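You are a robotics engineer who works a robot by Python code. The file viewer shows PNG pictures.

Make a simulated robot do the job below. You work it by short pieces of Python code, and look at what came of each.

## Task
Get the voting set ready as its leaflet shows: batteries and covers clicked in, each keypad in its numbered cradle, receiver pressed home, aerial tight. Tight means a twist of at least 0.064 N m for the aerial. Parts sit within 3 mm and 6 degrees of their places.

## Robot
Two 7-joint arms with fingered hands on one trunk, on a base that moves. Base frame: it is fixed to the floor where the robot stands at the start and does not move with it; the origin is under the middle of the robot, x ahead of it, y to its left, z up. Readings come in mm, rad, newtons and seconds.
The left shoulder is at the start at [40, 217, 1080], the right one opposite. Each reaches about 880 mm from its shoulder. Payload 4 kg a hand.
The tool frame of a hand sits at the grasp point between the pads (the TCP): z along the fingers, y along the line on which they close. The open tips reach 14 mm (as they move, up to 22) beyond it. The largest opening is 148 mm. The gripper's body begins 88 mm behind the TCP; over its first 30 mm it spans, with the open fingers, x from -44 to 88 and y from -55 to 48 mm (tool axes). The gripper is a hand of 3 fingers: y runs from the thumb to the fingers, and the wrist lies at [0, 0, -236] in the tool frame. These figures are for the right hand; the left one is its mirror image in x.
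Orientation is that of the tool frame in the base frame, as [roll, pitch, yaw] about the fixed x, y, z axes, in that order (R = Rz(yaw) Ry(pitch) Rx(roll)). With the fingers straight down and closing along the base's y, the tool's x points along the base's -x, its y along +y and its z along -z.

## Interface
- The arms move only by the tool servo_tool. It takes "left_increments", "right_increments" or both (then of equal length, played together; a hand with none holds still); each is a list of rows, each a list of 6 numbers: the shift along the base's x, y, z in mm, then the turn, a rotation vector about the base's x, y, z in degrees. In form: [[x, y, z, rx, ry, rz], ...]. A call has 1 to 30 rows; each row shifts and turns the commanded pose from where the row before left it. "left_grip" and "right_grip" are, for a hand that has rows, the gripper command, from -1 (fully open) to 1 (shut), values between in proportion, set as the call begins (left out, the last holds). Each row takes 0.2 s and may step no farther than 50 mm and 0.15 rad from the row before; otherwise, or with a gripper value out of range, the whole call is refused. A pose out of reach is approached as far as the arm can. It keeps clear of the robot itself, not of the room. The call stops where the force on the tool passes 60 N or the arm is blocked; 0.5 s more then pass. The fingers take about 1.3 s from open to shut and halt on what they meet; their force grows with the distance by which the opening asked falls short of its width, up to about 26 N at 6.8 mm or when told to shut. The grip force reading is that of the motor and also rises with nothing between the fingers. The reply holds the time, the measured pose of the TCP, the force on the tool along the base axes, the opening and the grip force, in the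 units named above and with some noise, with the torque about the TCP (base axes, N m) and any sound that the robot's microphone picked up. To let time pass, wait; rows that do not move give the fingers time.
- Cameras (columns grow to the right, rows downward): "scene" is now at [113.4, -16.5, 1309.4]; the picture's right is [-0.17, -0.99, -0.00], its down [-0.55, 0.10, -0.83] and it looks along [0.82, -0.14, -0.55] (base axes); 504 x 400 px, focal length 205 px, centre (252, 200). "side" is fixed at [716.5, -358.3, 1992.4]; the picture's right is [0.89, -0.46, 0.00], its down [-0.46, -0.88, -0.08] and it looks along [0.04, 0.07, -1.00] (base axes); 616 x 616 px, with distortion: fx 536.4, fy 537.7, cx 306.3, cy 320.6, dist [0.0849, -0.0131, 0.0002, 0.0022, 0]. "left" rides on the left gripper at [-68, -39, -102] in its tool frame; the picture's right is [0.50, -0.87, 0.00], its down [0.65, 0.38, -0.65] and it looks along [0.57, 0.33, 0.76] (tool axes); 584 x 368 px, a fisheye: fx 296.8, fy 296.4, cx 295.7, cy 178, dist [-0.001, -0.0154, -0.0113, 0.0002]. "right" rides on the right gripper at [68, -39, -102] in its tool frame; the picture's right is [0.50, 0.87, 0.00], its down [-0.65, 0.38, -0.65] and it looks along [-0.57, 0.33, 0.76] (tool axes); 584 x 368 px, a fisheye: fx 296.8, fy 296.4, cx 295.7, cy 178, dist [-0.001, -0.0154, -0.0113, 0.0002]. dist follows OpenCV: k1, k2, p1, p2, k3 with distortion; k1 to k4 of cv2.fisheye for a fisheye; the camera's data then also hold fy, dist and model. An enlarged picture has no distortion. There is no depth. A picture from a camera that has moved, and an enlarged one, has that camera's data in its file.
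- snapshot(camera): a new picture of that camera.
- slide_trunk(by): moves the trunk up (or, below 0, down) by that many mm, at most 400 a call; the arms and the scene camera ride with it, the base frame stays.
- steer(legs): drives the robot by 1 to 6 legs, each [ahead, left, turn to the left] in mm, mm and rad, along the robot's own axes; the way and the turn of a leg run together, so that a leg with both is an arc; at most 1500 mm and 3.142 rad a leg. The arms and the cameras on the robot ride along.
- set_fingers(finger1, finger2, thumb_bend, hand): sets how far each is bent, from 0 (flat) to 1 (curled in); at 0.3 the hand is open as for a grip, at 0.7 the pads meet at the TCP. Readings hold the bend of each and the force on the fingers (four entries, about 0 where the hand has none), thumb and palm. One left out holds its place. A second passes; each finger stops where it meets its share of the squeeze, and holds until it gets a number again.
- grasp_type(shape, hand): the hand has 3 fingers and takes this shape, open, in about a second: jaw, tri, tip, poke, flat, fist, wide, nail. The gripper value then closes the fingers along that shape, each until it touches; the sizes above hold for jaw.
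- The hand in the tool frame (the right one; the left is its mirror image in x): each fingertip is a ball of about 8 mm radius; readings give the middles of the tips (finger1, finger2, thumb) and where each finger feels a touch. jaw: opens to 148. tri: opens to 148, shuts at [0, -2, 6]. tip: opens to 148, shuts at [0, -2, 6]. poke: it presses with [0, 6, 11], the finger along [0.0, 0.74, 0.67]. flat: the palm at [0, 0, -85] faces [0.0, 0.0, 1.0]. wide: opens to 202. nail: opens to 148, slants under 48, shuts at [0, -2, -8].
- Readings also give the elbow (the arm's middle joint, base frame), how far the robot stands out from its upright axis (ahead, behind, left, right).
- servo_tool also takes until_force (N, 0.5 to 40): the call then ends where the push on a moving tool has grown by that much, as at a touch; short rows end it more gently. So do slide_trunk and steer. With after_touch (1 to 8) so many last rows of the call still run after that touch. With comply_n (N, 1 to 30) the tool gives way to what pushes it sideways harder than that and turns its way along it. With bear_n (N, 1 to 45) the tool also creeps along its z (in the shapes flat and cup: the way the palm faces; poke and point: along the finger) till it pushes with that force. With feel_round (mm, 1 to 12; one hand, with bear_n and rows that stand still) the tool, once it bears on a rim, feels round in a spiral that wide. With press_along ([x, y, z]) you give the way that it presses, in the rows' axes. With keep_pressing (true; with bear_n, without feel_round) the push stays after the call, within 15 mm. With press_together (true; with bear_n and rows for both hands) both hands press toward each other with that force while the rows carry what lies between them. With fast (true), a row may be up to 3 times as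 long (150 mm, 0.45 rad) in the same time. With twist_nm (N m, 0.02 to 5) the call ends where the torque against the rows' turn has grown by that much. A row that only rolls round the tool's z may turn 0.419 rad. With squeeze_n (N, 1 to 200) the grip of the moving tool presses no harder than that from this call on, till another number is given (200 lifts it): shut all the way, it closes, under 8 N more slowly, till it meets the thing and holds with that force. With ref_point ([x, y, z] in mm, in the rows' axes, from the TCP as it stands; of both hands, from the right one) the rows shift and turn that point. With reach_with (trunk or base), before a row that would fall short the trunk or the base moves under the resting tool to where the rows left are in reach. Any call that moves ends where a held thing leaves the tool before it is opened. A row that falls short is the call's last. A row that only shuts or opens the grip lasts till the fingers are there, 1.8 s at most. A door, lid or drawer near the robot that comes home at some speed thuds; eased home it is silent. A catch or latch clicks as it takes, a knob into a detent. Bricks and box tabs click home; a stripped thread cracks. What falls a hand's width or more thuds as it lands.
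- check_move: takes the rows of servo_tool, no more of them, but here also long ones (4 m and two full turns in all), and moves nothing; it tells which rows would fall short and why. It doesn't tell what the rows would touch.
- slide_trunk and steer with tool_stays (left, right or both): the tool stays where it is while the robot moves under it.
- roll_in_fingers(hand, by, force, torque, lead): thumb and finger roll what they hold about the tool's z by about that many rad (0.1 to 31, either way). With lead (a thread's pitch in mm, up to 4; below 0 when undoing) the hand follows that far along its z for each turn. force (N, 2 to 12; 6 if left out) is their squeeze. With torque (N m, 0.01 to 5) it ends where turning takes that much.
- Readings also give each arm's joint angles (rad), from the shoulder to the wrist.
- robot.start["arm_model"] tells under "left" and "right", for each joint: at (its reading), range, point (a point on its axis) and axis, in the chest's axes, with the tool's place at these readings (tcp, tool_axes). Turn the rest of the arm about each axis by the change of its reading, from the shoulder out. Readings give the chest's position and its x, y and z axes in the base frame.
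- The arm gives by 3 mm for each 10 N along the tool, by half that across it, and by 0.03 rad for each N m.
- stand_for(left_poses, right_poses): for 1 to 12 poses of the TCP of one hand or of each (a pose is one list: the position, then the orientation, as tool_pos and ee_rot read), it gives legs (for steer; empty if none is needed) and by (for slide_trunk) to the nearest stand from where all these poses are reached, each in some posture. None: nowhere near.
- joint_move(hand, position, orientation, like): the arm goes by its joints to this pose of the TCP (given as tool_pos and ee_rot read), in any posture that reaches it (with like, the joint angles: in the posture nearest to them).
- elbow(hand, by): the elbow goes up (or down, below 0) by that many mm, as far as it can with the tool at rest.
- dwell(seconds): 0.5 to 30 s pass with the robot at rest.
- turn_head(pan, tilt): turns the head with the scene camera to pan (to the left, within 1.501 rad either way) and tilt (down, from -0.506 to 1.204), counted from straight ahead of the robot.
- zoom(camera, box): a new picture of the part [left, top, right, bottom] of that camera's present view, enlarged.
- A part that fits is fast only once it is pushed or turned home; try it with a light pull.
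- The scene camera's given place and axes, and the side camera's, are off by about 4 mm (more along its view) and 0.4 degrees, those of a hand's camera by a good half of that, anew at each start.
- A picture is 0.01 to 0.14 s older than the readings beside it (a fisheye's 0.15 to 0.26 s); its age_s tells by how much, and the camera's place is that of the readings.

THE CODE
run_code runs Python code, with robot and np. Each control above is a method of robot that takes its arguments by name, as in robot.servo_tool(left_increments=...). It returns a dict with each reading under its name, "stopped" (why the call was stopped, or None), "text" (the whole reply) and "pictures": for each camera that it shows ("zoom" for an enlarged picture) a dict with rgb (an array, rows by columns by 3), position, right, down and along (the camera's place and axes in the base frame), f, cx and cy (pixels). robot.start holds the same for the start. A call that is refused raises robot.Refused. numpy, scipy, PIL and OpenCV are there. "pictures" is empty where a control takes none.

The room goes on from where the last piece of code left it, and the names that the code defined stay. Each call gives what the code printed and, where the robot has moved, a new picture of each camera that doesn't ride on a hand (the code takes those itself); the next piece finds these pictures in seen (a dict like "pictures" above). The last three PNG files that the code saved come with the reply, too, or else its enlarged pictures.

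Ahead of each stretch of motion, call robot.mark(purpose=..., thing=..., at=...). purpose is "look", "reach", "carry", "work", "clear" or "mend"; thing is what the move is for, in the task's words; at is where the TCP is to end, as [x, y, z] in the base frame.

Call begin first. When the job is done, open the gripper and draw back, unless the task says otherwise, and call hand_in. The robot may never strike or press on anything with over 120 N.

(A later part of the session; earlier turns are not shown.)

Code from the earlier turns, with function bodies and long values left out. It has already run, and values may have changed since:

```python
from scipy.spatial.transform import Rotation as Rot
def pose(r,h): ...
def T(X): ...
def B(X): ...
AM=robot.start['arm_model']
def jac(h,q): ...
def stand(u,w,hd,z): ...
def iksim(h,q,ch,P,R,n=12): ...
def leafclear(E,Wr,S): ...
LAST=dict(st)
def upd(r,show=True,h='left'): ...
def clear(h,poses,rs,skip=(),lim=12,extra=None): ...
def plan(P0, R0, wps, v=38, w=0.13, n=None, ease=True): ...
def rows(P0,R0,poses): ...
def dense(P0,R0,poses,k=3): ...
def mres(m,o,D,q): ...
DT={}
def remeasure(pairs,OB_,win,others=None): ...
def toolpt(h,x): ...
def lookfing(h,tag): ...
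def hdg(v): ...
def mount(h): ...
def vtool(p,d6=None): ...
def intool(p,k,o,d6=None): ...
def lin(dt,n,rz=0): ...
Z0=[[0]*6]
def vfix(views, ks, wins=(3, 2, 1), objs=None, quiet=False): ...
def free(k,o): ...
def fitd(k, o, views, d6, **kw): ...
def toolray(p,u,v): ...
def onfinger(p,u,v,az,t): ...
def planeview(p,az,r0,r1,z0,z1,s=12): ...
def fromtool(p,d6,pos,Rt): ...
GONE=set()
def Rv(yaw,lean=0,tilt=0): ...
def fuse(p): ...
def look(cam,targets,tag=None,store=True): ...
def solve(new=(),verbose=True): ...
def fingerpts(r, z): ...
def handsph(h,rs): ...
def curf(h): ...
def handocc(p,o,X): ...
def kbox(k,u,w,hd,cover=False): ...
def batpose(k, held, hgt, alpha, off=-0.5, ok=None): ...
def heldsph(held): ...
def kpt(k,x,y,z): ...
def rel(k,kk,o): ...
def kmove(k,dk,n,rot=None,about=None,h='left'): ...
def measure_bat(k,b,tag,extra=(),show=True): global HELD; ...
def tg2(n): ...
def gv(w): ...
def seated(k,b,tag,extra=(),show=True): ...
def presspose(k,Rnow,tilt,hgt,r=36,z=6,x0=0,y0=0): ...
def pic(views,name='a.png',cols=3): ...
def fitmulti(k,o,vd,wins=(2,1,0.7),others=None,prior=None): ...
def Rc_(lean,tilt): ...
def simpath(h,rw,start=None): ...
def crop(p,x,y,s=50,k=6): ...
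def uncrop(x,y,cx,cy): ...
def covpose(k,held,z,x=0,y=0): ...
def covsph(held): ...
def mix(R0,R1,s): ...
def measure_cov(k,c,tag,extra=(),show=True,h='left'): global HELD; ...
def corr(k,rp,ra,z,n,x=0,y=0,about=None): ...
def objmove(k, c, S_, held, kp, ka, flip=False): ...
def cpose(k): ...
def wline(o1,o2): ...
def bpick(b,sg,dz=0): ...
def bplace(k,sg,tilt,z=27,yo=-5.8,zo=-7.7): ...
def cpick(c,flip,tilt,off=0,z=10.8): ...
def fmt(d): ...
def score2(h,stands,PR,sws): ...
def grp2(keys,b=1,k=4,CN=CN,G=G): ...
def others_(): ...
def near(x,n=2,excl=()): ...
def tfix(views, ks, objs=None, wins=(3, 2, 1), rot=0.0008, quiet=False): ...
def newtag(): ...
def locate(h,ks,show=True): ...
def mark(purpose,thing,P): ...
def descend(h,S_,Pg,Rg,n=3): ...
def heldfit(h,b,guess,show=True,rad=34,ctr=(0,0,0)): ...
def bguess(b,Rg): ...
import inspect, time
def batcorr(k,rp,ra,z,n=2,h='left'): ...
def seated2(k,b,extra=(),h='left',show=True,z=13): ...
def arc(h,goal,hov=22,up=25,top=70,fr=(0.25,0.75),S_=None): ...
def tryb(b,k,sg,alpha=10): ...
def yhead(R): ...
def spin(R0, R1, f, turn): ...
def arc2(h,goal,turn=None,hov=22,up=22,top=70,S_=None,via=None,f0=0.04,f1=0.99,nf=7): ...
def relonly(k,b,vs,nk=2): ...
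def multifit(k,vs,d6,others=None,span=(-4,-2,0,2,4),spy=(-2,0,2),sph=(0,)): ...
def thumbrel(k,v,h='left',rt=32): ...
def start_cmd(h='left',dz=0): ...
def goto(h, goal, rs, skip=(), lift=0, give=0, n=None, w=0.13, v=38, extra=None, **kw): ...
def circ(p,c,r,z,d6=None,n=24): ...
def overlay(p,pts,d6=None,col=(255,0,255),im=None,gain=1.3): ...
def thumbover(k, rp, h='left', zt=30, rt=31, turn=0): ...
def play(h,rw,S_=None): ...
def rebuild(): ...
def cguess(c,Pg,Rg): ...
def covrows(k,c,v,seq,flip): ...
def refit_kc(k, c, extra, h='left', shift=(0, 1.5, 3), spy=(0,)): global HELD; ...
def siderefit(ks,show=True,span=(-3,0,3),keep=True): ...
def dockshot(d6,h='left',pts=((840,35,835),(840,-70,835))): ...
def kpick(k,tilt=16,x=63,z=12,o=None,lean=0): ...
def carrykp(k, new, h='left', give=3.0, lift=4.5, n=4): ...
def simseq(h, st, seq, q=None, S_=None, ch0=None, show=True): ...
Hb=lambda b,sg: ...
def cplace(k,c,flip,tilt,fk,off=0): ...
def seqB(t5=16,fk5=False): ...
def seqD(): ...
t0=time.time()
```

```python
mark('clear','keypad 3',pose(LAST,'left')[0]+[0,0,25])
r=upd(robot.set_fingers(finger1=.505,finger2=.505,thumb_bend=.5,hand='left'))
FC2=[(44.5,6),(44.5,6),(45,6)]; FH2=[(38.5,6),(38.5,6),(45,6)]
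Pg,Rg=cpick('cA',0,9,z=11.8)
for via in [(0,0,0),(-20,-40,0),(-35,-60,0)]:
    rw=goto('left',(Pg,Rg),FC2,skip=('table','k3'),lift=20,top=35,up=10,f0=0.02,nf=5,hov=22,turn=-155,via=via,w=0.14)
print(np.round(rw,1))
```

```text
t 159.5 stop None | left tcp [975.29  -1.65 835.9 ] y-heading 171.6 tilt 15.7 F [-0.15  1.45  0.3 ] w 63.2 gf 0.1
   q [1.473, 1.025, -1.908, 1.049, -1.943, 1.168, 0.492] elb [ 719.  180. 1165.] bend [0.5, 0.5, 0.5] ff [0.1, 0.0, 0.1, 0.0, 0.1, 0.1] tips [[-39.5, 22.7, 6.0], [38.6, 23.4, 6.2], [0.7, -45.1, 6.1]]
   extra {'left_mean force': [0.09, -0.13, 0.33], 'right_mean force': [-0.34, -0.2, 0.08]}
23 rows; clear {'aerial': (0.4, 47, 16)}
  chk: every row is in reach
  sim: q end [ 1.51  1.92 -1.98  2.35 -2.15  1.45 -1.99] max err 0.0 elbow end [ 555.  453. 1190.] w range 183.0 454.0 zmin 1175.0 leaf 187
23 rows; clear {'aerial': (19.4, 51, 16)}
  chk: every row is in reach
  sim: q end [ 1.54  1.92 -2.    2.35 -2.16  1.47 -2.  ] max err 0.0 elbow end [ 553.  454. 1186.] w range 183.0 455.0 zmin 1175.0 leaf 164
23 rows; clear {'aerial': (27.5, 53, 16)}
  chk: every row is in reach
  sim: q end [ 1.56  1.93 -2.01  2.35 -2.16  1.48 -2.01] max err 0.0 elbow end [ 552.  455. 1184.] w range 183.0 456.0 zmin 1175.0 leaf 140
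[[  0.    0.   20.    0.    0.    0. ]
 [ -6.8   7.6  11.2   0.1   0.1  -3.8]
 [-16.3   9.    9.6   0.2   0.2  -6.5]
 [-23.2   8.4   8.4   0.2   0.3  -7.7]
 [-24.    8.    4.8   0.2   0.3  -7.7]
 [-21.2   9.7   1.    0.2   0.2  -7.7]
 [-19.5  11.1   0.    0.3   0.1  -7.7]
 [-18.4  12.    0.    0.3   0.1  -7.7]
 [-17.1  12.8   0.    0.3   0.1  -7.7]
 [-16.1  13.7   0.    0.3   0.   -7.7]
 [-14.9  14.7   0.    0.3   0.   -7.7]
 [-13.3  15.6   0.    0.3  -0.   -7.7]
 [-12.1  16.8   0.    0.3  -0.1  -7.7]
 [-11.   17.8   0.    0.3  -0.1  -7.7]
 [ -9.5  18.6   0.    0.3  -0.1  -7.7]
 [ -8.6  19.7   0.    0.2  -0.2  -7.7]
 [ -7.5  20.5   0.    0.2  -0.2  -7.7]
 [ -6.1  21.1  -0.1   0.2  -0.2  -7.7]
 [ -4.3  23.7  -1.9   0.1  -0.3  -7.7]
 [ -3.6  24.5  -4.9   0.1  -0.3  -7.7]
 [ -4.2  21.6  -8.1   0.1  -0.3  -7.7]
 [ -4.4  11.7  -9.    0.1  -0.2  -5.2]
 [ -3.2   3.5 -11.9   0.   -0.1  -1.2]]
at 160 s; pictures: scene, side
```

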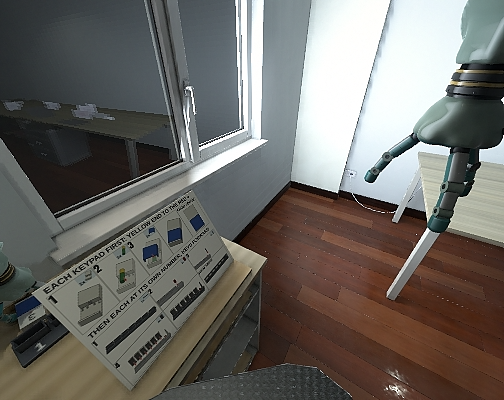

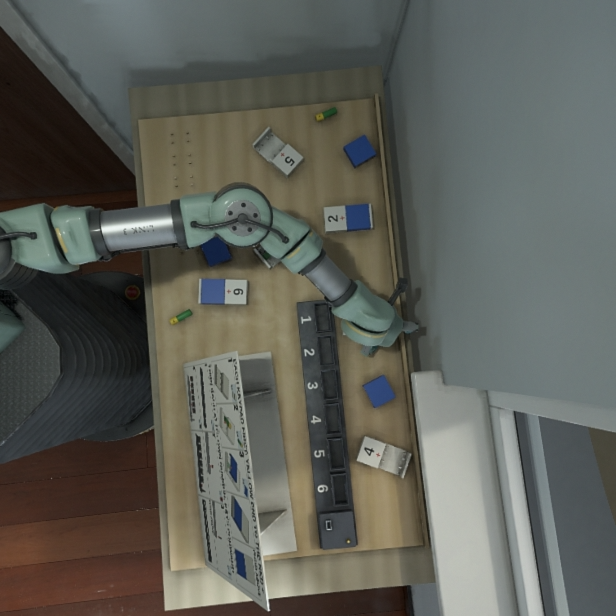

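```python
mark('reach','cover for keypad 1',Pg)
r=upd(robot.servo_tool(left_increments=rw+Z0))
S_=locate('left',['cA','k1']); print('tool',T(S_[0]),'goal',T(Pg),yhead(S_[1]),yhead(Rg))
siderefit(['k3','k2'])
```

```text
t 164.7 stop None | left tcp [611.1  198.67 855.9 ] y-heading 16.8 tilt 9.1 F [0.09 0.04 0.2 ] w 63.2 gf 0.0
   q [1.552, 1.937, -1.981, 2.344, -2.147, 1.504, -2.032] elb [ 548.  454. 1182.] bend [0.5, 0.5, 0.5] ff [0.0, 0.0, 0.1, 0.1, 0.0, 0.0] tips [[-39.5, 21.9, 6.6], [38.6, 23.4, 6.2], [0.7, -45.1, 6.1]]
   extra {"left joints allow a turn about the tool's z of": [1.047, -5.76]}
tfix [-0.77  0.22 -0.01] [-0.01  0.    0.12] [('cA', 50, 0.13), ('k1', 44, 0.04)]
tool [611.42 198.49 856.48] goal [608.81 198.31 833.09] 16.98268502905549 16.971347024911832
k3 [961.33   5.53 170.88] moved [-1.67 -0.47 -4.12] 38
k2 [943.57 246.3  179.07] moved [-1.63 -0.7   0.67] 45
at 165 s; pictures: scene, side, a.png, b.png
```

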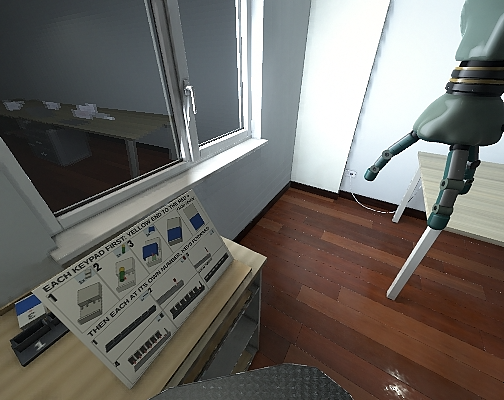

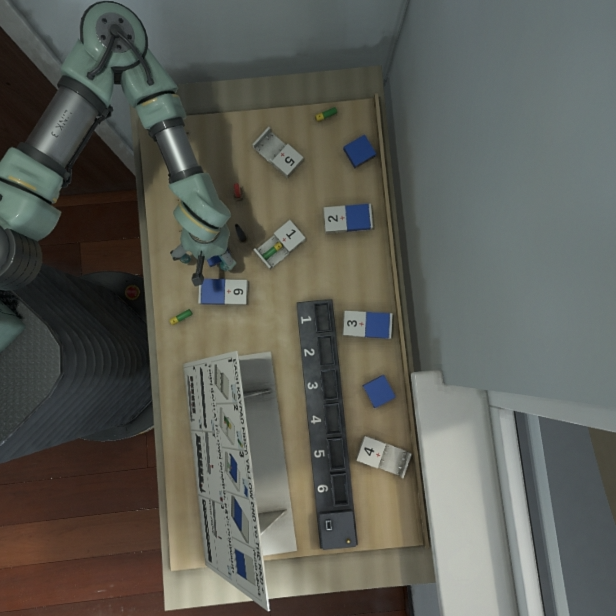

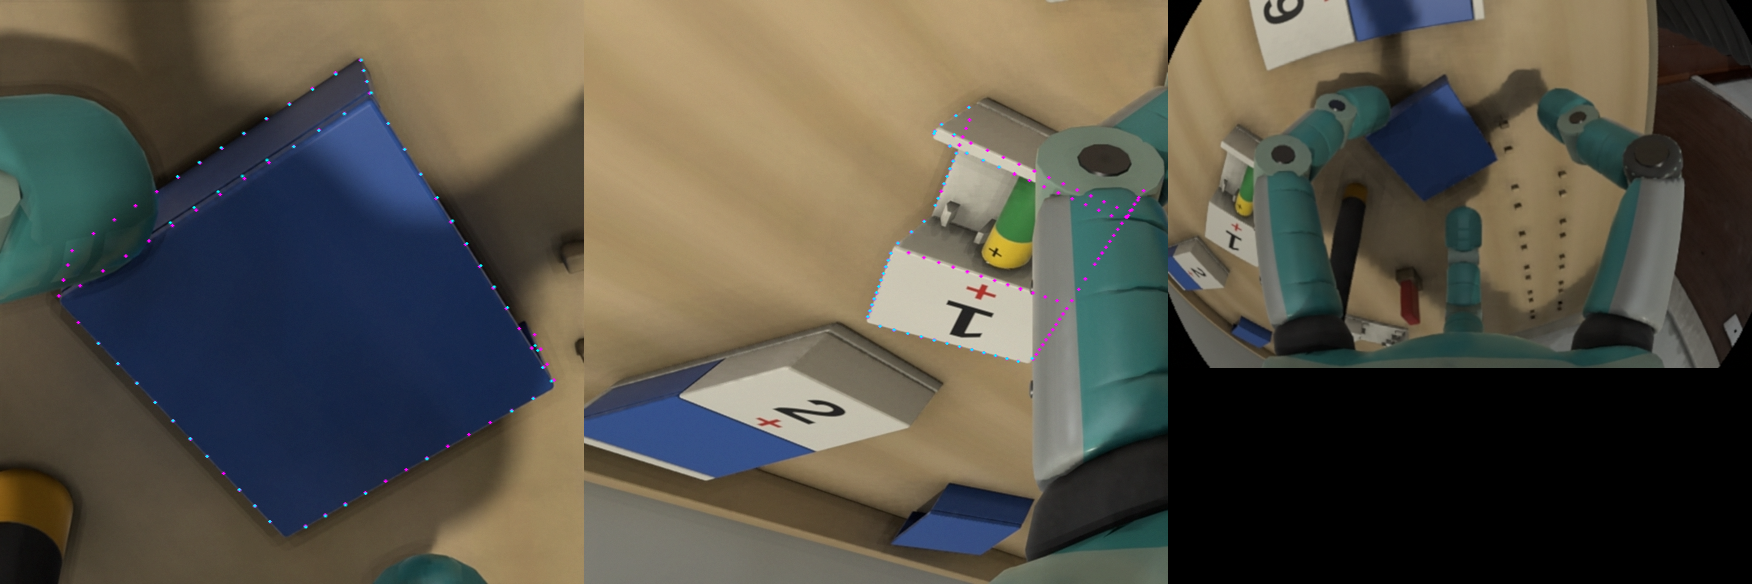

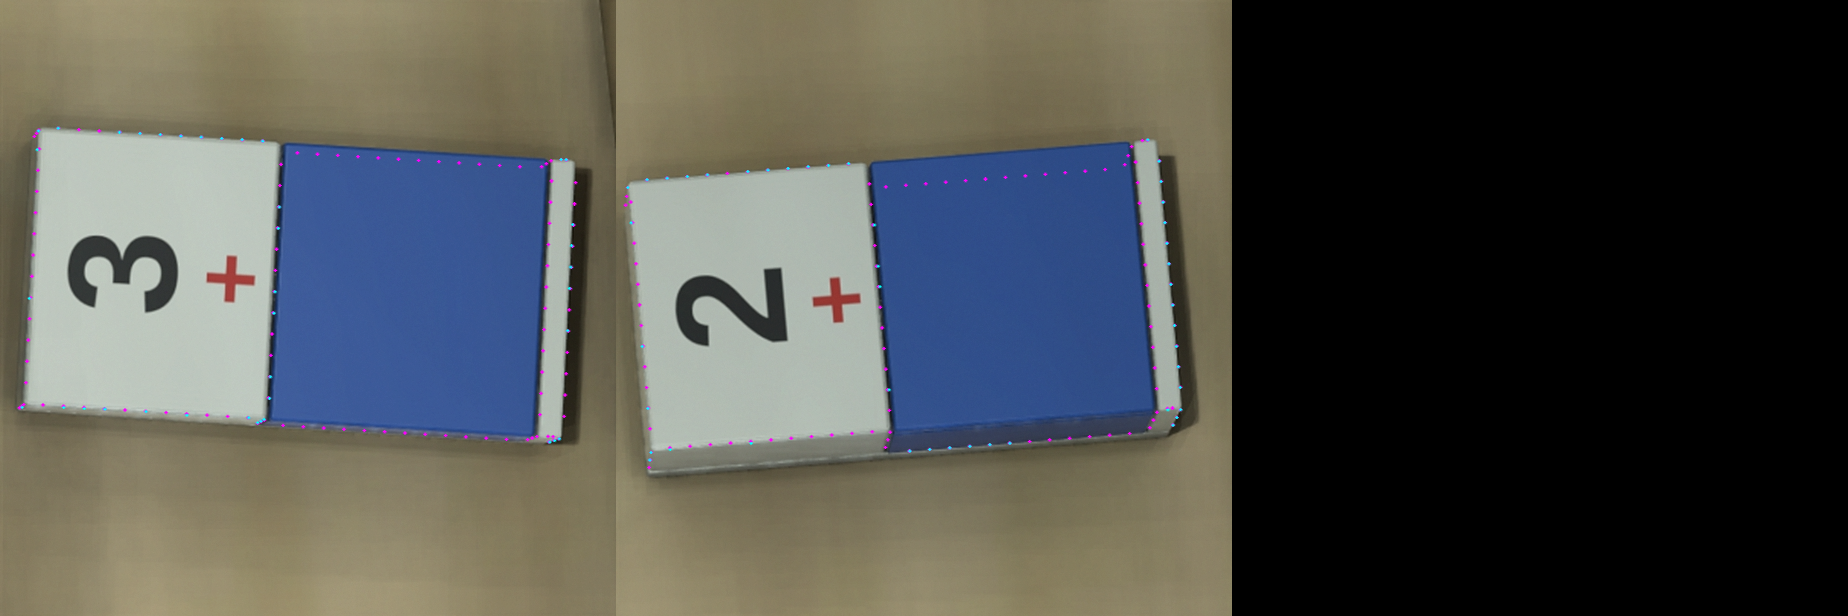

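```python
lt=[t for t in DT][-1]; tagR=newtag(); RV,_=look('left',[('recv',(689,322,838),38),('ab',(686.3,228,830),26)],tagR); DT[tagR]=DT[lt]
r=upd(robot.servo_tool(left_increments=descend('left',S_,Pg,Rg,n=3)+Z0))
S_=locate('left',['cA','k1'],show=False); print('tool',T(S_[0]),'goal',T(Pg))
if np.linalg.norm(S_[0]-Pg)<2.8:
    r=upd(robot.set_fingers(finger1=.575,finger2=.575,hand='left'))
    HELD=heldfit('left','cA',cguess('cA',*S_),rad=44,ctr=(0,0,9)); print(HELD)
    GONE.add('cA'); rebuild()
    Pp,Rp=objmove('k1','cA',None,HELD,(-2.5,0,28),(0,4.3,0)); print(T(Pp),yhead(Rp))
    for via in [(0,-40,0),(-10,-60,0),(-10,-75,0)]:
        rw=goto('left',(Pp,Rp),FH2,extra=covsph(HELD),skip=('table',),hov=0,top=12,up=28,f0=0,nf=5,via=via)
pic(RV,'b.png')
```

```text
t 165.7 stop None | left tcp [607.59 199.09 831.6 ] y-heading 16.9 tilt 9.1 F [0.09 0.58 0.  ] w 63.2 gf 0.0
   q [1.541, 1.897, -2.1, 2.309, -2.176, 1.372, -1.962] elb [ 559.  449. 1185.] bend [0.5, 0.5, 0.5] ff [0.0, 0.0, 0.1, 0.1, 0.1, 0.0] tips [[-39.5, 21.9, 6.6], [38.6, 23.4, 6.2], [0.7, -45.1, 6.1]]
   extra {"left joints allow a turn about the tool's z of": [1.047, -5.585]}
tfix [-0.22  0.47 -0.29] [-0.    0.02 -0.02] [('cA', 56, 0.08), ('k1', 53, 0.1)]
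tool [608.3  199.3  832.15] goal [608.81 198.31 833.09]
t 166.6 stop None | left tcp [607.63 199.   831.6 ] y-heading 16.9 tilt 9.1 F [ 0.76 -0.02  1.  ] w 55.1 gf 3.0
   q [1.541, 1.897, -2.1, 2.309, -2.176, 1.372, -1.962] elb [ 559.  449. 1185.] bend [0.55, 0.53, 0.5] ff [3.0, 3.1, 0.1, 0.0, 0.0, 0.0] tips [[-32.0, 17.0, 5.7], [34.7, 18.0, 7.3], [0.7, -45.1, 6.1]]
   extra {'left_mean force': [-0.06, -0.21, 0.16], 'left_touch': [[-26.2, 17.2, 6.6], [28.4, 18.0, 6.0], None], 'right_mean force': [-0.24, -0.1, 0.33]}
held [ 0.01 17.73 16.39] [-0.02  0.99 -0.16] n 34 change [-2.8  0.4  1.4 -1.   0.1 -0.2]
(array([ 0.01, 17.73, 16.39]), array([[-0.02,  1.  ,  0.01],
       [ 0.99,  0.02, -0.16],
       [-0.16,  0.  , -0.99]]))
[736.42 181.8  859.8 ] 35.42854513540272
7 rows; clear {'aerial': (-7.9, 10, 16), 'k1h': (8.2, 20, 44), 'k1e': (8.4, 20, 38)}
  chk: every row is in reach
  sim: q end [ 1.63  1.73 -1.98  1.82 -1.85  1.48 -2.07] max err 0.0 elbow end [ 608.  408. 1186.] w range 408.0 451.0 zmin 1186.0 leaf 206
8 rows; clear {'aerial': (6.4, 14, 16), 'k1h': (8.2, 23, 44), 'k1e': (8.4, 23, 38)}
  chk: every row is in reach
  sim: q end [ 1.63  1.73 -1.99  1.82 -1.86  1.48 -2.07] max err 0.0 elbow end [ 608.  408. 1185.] w range 401.0 451.0 zmin 1185.0 leaf 181
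9 rows; clear {'aerial': (12.6, 18, 16), 'k1h': (8.2, 26, 44), 'k1e': (8.4, 26, 38)}
  chk: every row is in reach
  sim: q end [ 1.63  1.73 -1.99  1.82 -1.86  1.48 -2.07] max err 0.0 elbow end [ 608.  408. 1185.] w range 389.0 450.0 zmin 1185.0 leaf 172
at 167 s; pictures: scene, side, a.png, b.png
```

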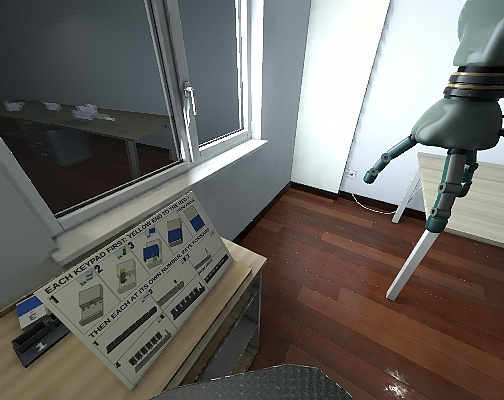

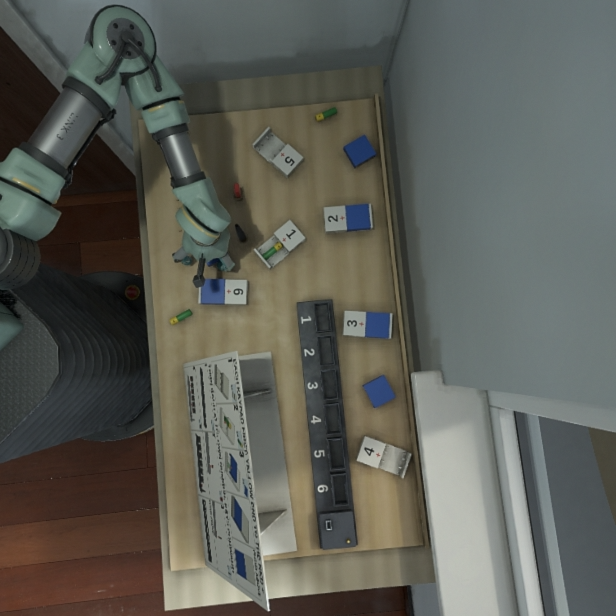

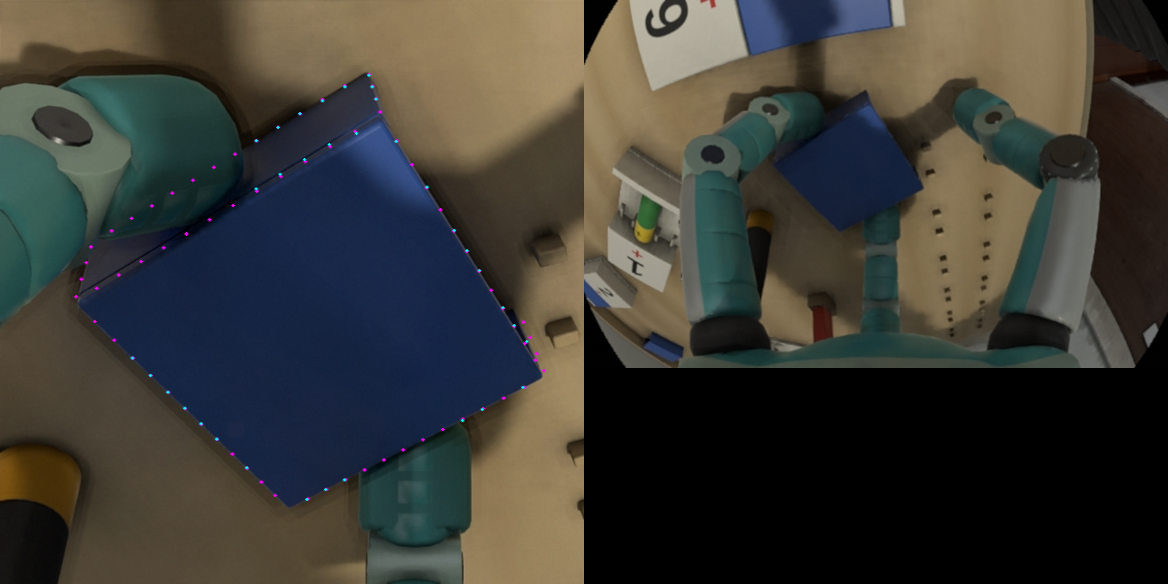

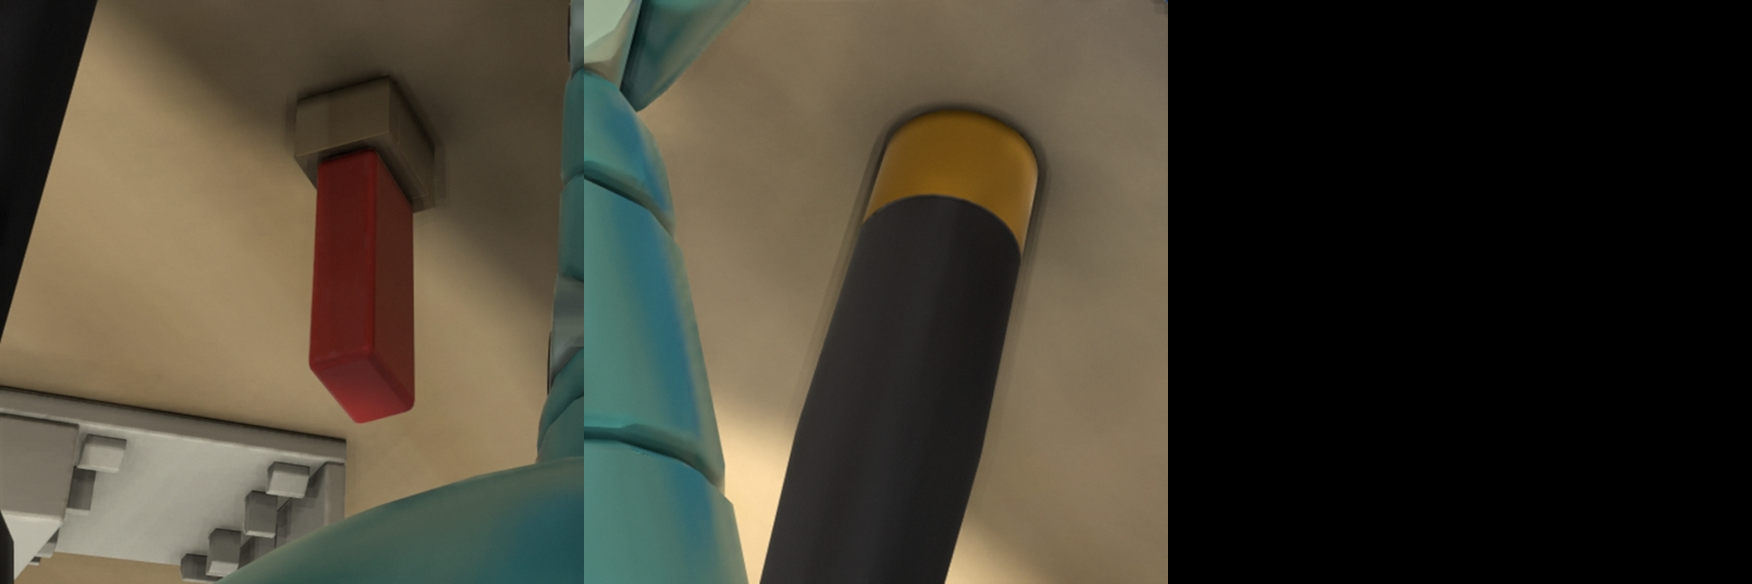

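```python
def gowp(h,wps,rs,skip=(),extra=None,lift=0,give=0,**kw):
    P0,R0=pose(LAST,h); S_=(P0+[0,0,lift],R0); pre=[[0,0,float(lift+give),0,0,0]] if lift else []
    ps=plan(*S_,wps,**kw); rw=pre+rows(*S_,ps)
    print(len(rw),'rows; clear',clear(h,dense(*S_,ps),rs,skip,extra=extra)); c=robot.check_move(**{h+'_increments':rw}); print('  chk:',c['text'].split('\n')[0][:300]); simpath(h,rw)
    return rw
P0,R0=pose(LAST,'left')
wps=[(P0+[0,0,24],R0),(B([603,168,872]),mix(R0,Rp,.15)),(B([625,120,874]),mix(R0,Rp,.35)),(B([675,103,874]),mix(R0,Rp,.6)),(B([722,130,874]),mix(R0,Rp,.85)),(Pp+B([1,-10,9]),Rp),(Pp,Rp)]
rw=gowp('left',wps,FH2,skip=('table',),extra=covsph(HELD),v=34); print(np.round(rw,1))
```

```text
10 rows; clear {'aerial': (24.0, 0, 30), 'k1h': (8.2, 29, 44), 'k1e': (8.4, 29, 38)}
  chk: every row is in reach
  sim: q end [ 1.64  1.73 -2.    1.82 -1.86  1.48 -2.07] max err 0.0 elbow end [ 608.  408. 1185.] w range 380.0 451.0 zmin 1185.0 leaf 155
[[  0.    0.   16.9   0.    0.    0. ]
 [-10.3 -13.1  19.5  -0.    0.4   1.7]
 [ -5.3 -32.    5.1  -0.    0.5   2.4]
 [  2.1 -33.7   0.9  -0.    0.5   2.3]
 [ 19.3 -26.7   0.   -0.    0.6   2.8]
 [ 31.7  -8.2   0.   -0.    0.7   2.9]
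 [ 33.5   4.7   0.   -0.    0.6   2.7]
 [ 28.   17.2  -1.5  -0.    0.5   2.4]
 [ 11.9  19.8  -4.5  -0.    0.3   1.3]
 [  2.2   8.1  -8.3   0.    0.    0. ]]
at 167 s; pictures: scene, side
```

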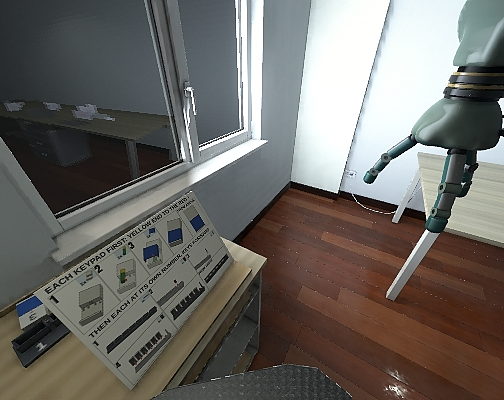

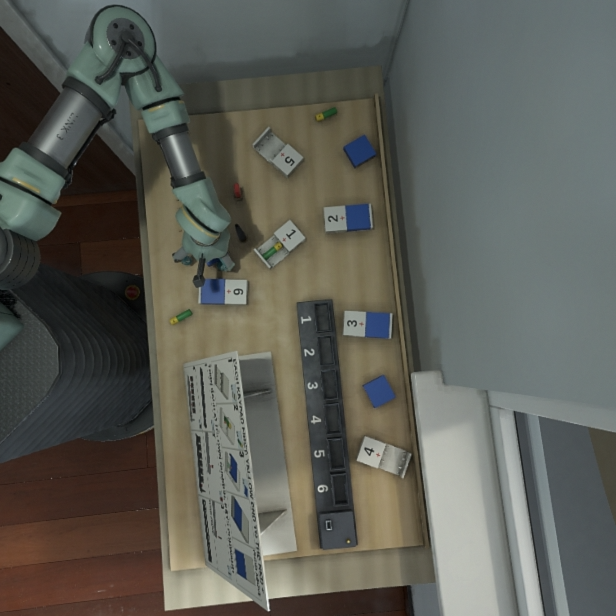

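```python
mark('carry','cover onto keypad 1',objmove('k1','cA',None,HELD,(0,0,5.3),(0,0,0))[0])
r=upd(robot.servo_tool(left_increments=rw+Z0,squeeze_n=18))
rp,ra,vs=measure_cov('k1','cA',newtag(),[])
```

```text
t 169.2 stop None | left tcp [737.49 181.04 862.3 ] y-heading 35.7 tilt 13.0 F [-0.74 -0.3   0.3 ] w 55.1 gf 3.5
   q [1.662, 1.745, -2.0, 1.838, -1.876, 1.494, -2.063] elb [ 602.  411. 1184.] bend [0.54, 0.54, 0.5] ff [3.4, 3.5, 0.0, 0.0, 0.0, 0.0] tips [[-32.5, 16.8, 5.7], [33.2, 18.0, 6.9], [0.7, -45.1, 6.1]]
   extra {'left_touch': [[-27.4, 17.6, 6.9], [26.5, 17.8, 6.5], None], "left joints allow a turn about the tool's z of": [0.873, -5.061]}
vfix [ 0.33 -0.86 -0.07] [-0.01  0.01  0.  ] [('k1', 13, 0.02), ('k1', 22, 0.17)]
held [-0.5  16.75 16.65] n 36 rel [-4.42 -1.55 29.62] [ 0.23  5.18 -1.23]
at 169 s; pictures: scene, side, a.png
```

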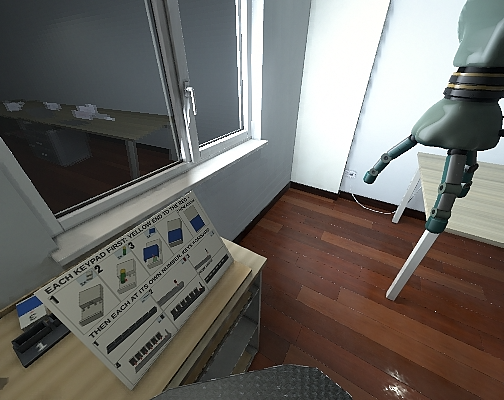

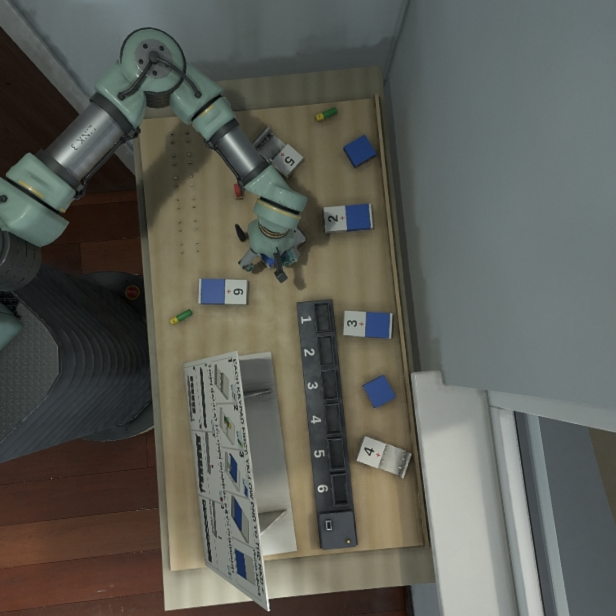

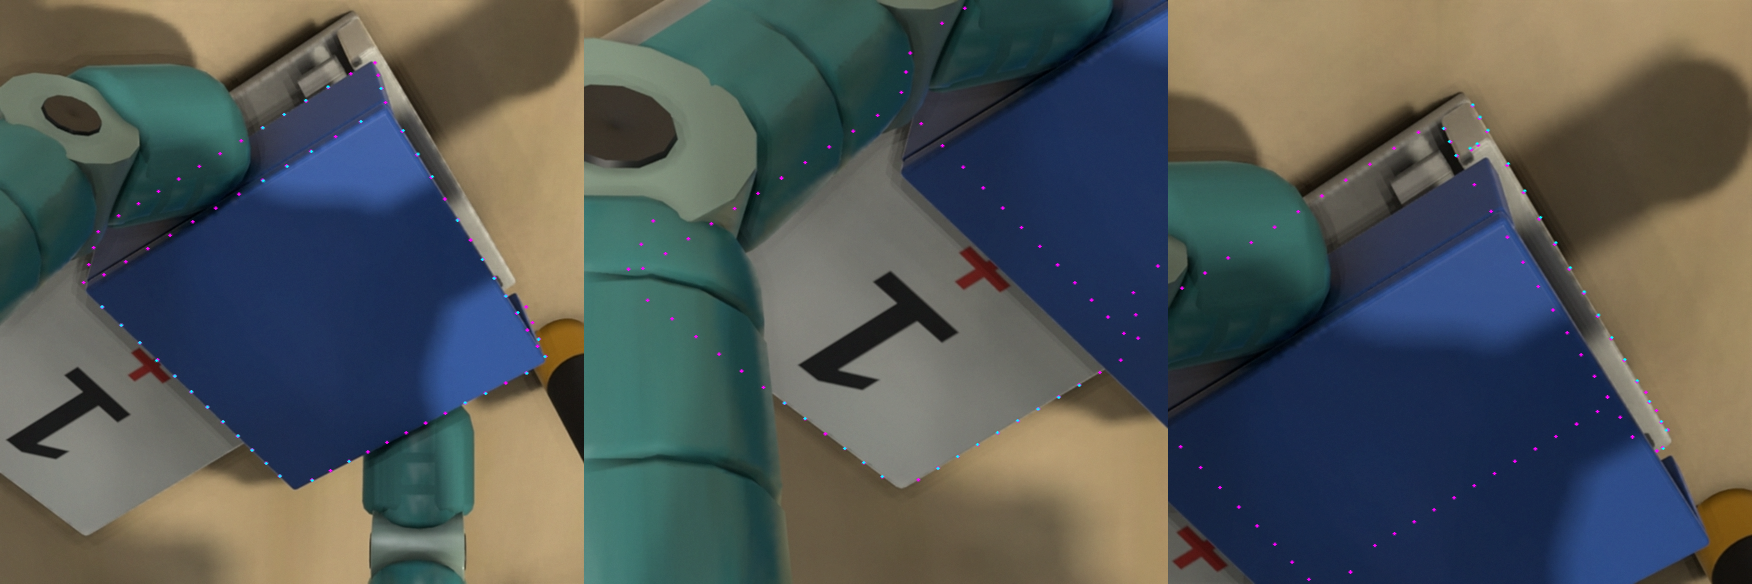

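```python
r=upd(robot.set_fingers(finger1=.575,finger2=.575,hand='left'))
rp,ra,vs=measure_cov('k1','cA',newtag(),[],show=False)
rw=covrows('k1','cA',vs[0],[(-1.9,0,25.5,4.4),(-1.7,0,21.8,4.4)],False); print(np.round(rw,2))
r=upd(robot.servo_tool(left_increments=rw+Z0))
rp,ra,vs=measure_cov('k1','cA',newtag(),[])
```

```text
t 170.0 stop None | left tcp [737.12 181.43 862.2 ] y-heading 35.7 tilt 13.0 F [ 0.11 -0.82 -0.5 ] w 58.0 gf 9.1
   q [1.662, 1.745, -2.0, 1.84, -1.876, 1.494, -2.063] elb [ 602.  411. 1184.] bend [0.54, 0.54, 0.5] ff [9.6, 9.6, 0.1, 0.0, 0.0, 0.0] tips [[-32.3, 20.1, 6.7], [31.7, 17.2, 7.4], [0.7, -45.1, 6.1]]
   extra {'left_mean force': [0.25, -0.21, 0.06], 'left_touch': [[-27.7, 20.0, 7.7], [26.7, 18.0, 6.9], None], 'right_mean force': [0.19, -0.13, -0.11]}
vfix [ 0.07 -0.68  0.56] [-0.02 -0.01 -0.01] [('k1', 15, 0.02), ('k1', 24, 0.17)]
held [-0.44 17.86 16.85] n 36 rel [-3.05 -0.68 28.63] [2.89 4.63 0.35]
[[ 0.74  1.68 -3.19 -0.28 -0.31 -2.86]
 [ 0.2   0.04 -3.7  -0.    0.   -0.  ]]
t 170.9 stop None | left tcp [737.01 182.79 855.7 ] y-heading 32.7 tilt 13.0 F [-1.24  0.15  2.6 ] w 58.1 gf 9.8
   q [1.649, 1.738, -2.014, 1.826, -1.862, 1.463, -2.114] elb [ 605.  407. 1185.] bend [0.54, 0.54, 0.5] ff [9.9, 9.8, 0.1, 0.1, 0.1, 0.0] tips [[-32.3, 20.1, 6.7], [31.7, 17.2, 7.4], [0.7, -45.1, 6.1]]
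   extra {'left_touch': [[-27.6, 20.1, 6.9], [26.9, 18.1, 6.4], None], "left joints allow a turn about the tool's z of": [0.873, -5.061]}
vfix [-0.45  0.25  0.66] [ 0.    0.02 -0.04] [('k1', 15, 0.04), ('k1', 18, 0.18)]
held [-0.75 19.98 16.6 ] n 37 rel [ 0.74 -0.83 21.8 ] [ 0.87 -2.33 -0.4 ]
at 171 s; pictures: scene, side, a.png
```

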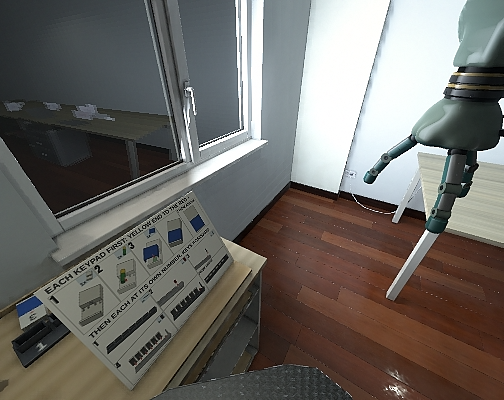

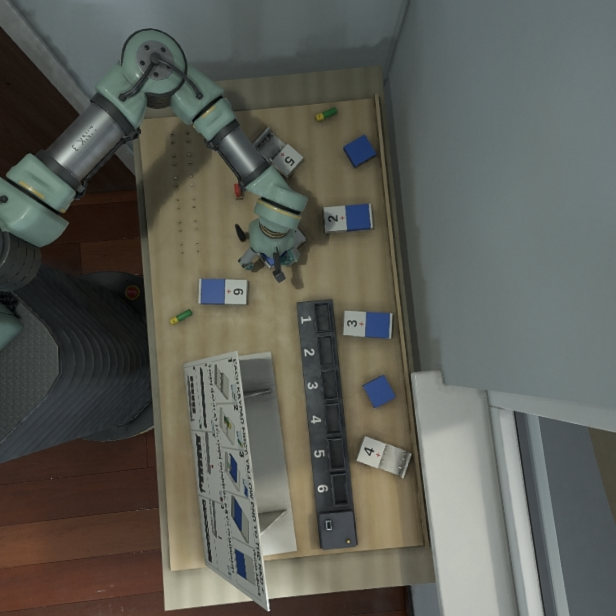

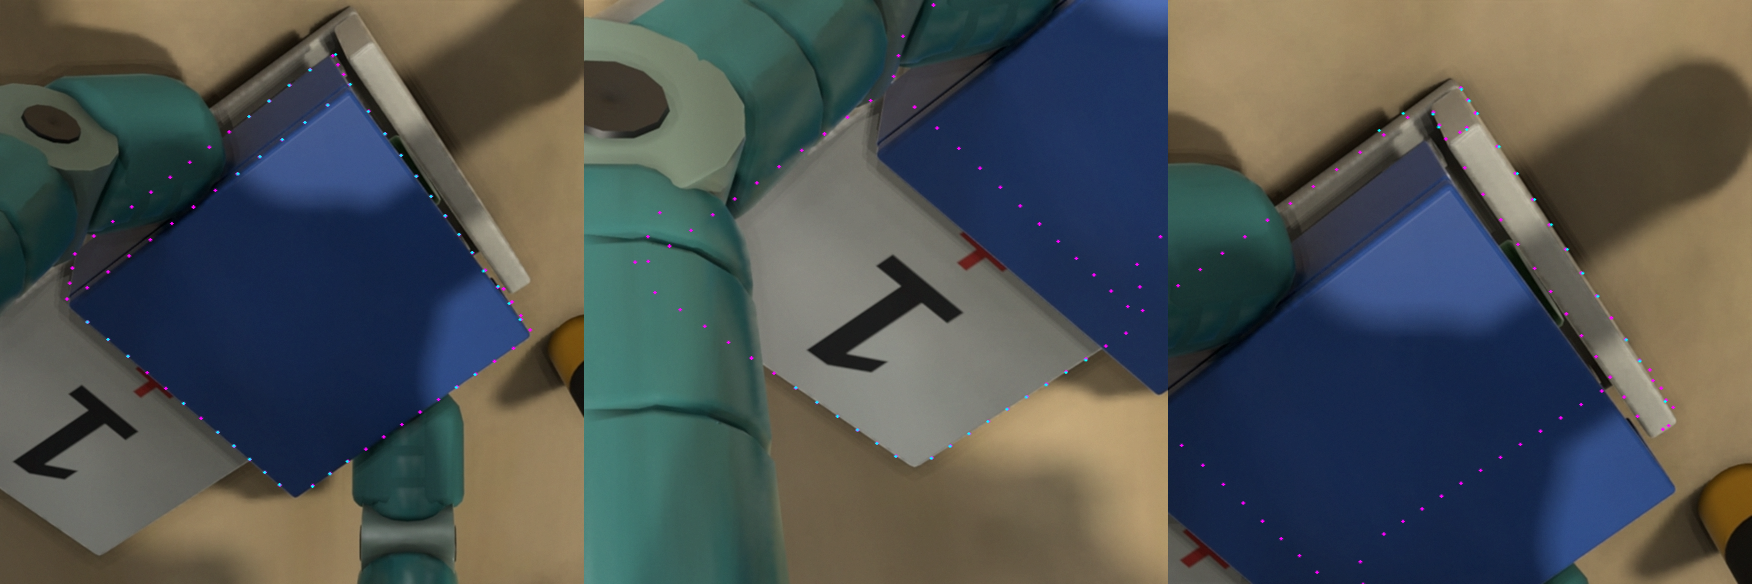

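```python
mark('mend','cover on keypad 1',objmove('k1','cA',None,HELD,(-2,0,5.3),(0,0,0))[0])
rw=covrows('k1','cA',vs[0],[(1.2,0,22.9,-4.6)],False); print(np.round(rw,2))
r=upd(robot.servo_tool(left_increments=rw+Z0))
rp,ra,vs=measure_cov('k1','cA',newtag(),[])
P,R=pose(LAST,'left'); print(clear('left',[objmove('k1','cA',None,HELD,(-2.5,0,z),(0,pt,0)) for z,pt in ((21.6,-4.4),(18.6,-4.4),(13.6,0),(4,0))],FH2,skip=('table','k1f','k1p')))
```

```text
[[-0.52  0.83  0.47  0.89 -2.13 -0.85]]
t 171.7 stop None | left tcp [734.26 183.73 855.  ] y-heading 31.9 tilt 10.7 F [ 0.24 -0.87 -0.1 ] w 58.4 gf 10.1
   q [1.639, 1.738, -2.002, 1.861, -1.92, 1.471, -2.08] elb [ 604.  410. 1186.] bend [0.53, 0.54, 0.5] ff [9.8, 9.6, 0.0, 0.0, 0.1, 0.1] tips [[-33.3, 20.5, 7.1], [31.7, 17.2, 7.4], [0.7, -45.1, 6.1]]
   extra {'left_touch': [[-26.7, 19.4, 7.6], [26.5, 18.0, 6.9], None], "left joints allow a turn about the tool's z of": [0.873, -5.061]}
vfix [ 0.19 -2.26  1.08] [-0.04 -0.04  0.78] [('k1', 12, 0.04), ('k1', 36, 0.11)]
held [-0.76 20.37 16.79] n 36 rel [ 0.67 -0.37 20.52] [ 0.52 -4.94  0.11]
{'aerial': (29.1, 0, 11)}
at 172 s; pictures: scene, side, a.png
```

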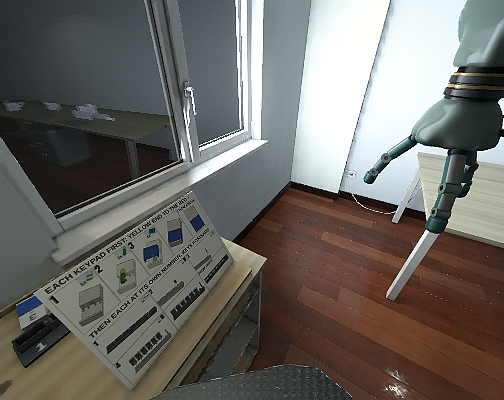

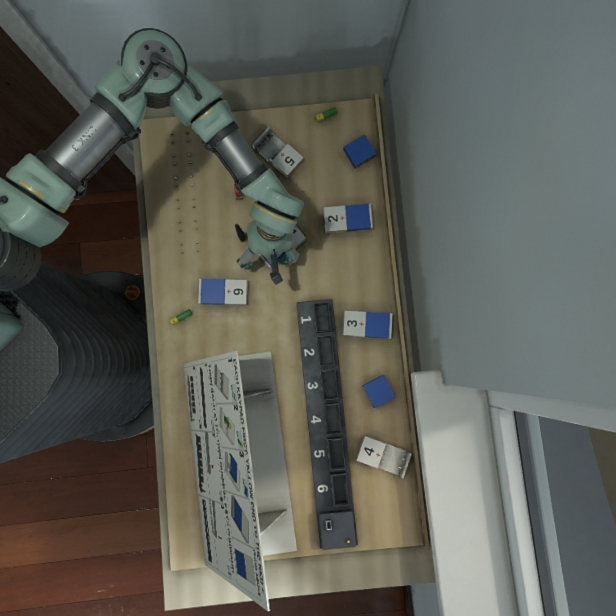

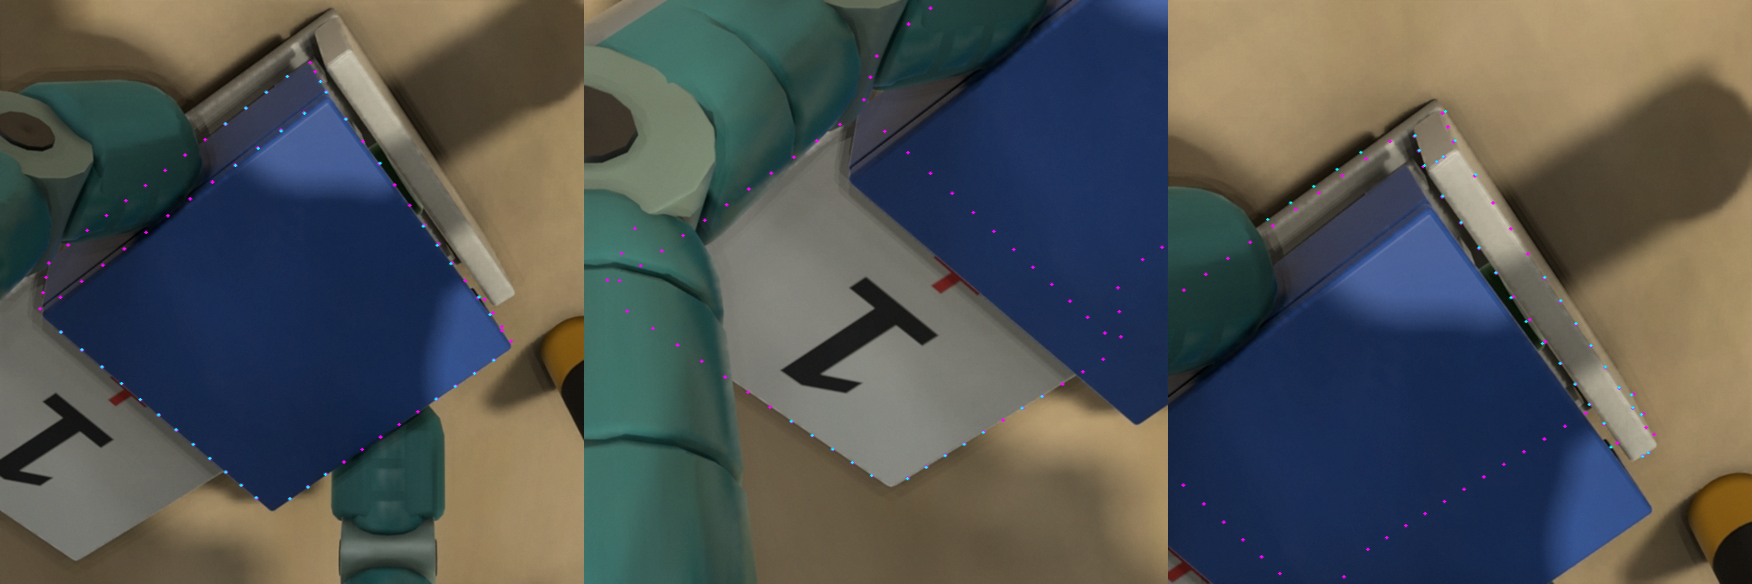

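```python
def relseq(k,seq,h='left'):
    # steps (dx,dy,dz,dpitch) of the held part in the keypad's axes
    out=[]
    for dx,dy,dz,dp in seq: out+=kmove(k,[dx,dy,dz],1,rot=[0,dp,0],about=HELD[0],h=h)
    return out
rw=relseq('k1',[(-2.2,0.3,0,0),(-2.2,0,0,0),(-0.7,0,-3,0),(0,0,-2.6,2.4),(0,0,-2.4,2.4)]); print(np.round(rw,2))
mark('work','cover on keypad 1',objmove('k1','cA',None,HELD,(-2.5,0,5.3),(0,0,0))[0])
r=upd(robot.servo_tool(left_increments=rw+kmove('k1',[0,0,-12],4),until_force=9))
rp,ra,vs=refit_kc('k1','cA',[],shift=(-4,-2,0),spy=(-1,1))
```

```text
[[-2.21 -0.18  0.    0.    0.    0.  ]
 [-2.15 -0.48  0.    0.    0.    0.  ]
 [-0.68 -0.15 -3.    0.    0.    0.  ]
 [ 0.83  0.18 -1.89 -0.52  2.34  0.  ]
 [ 0.83  0.18 -1.69 -0.52  2.34  0.  ]]
t 173.9 stop None | left tcp [732.65 181.57 838.2 ] y-heading 31.9 tilt 15.3 F [-0.59  0.41  7.3 ] w 58.0 gf 10.6
   q [1.614, 1.707, -2.053, 1.775, -1.782, 1.396, -2.155] elb [ 612.  401. 1186.] bend [0.54, 0.54, 0.5] ff [10.2, 10.7, 0.0, 0.0, 0.0, 0.0] tips [[-31.8, 19.8, 6.7], [32.8, 17.7, 5.6], [0.7, -45.1, 6.1]]
   extra {'left_touch': [[-25.8, 20.1, 7.3], [27.0, 17.8, 6.2], None], "left joints allow a turn about the tool's z of": [0.698, -5.061], 'heard': 'snap'}
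keypad [745.98 190.45  34.11] moved [-3.4  -0.71 -0.28] 28
held [-0.49 20.37 15.9 ] rel [-0.05 -0.74  6.23] [-0.63 -0.95  0.05]
at 174 s; pictures: scene, side, a.png
```

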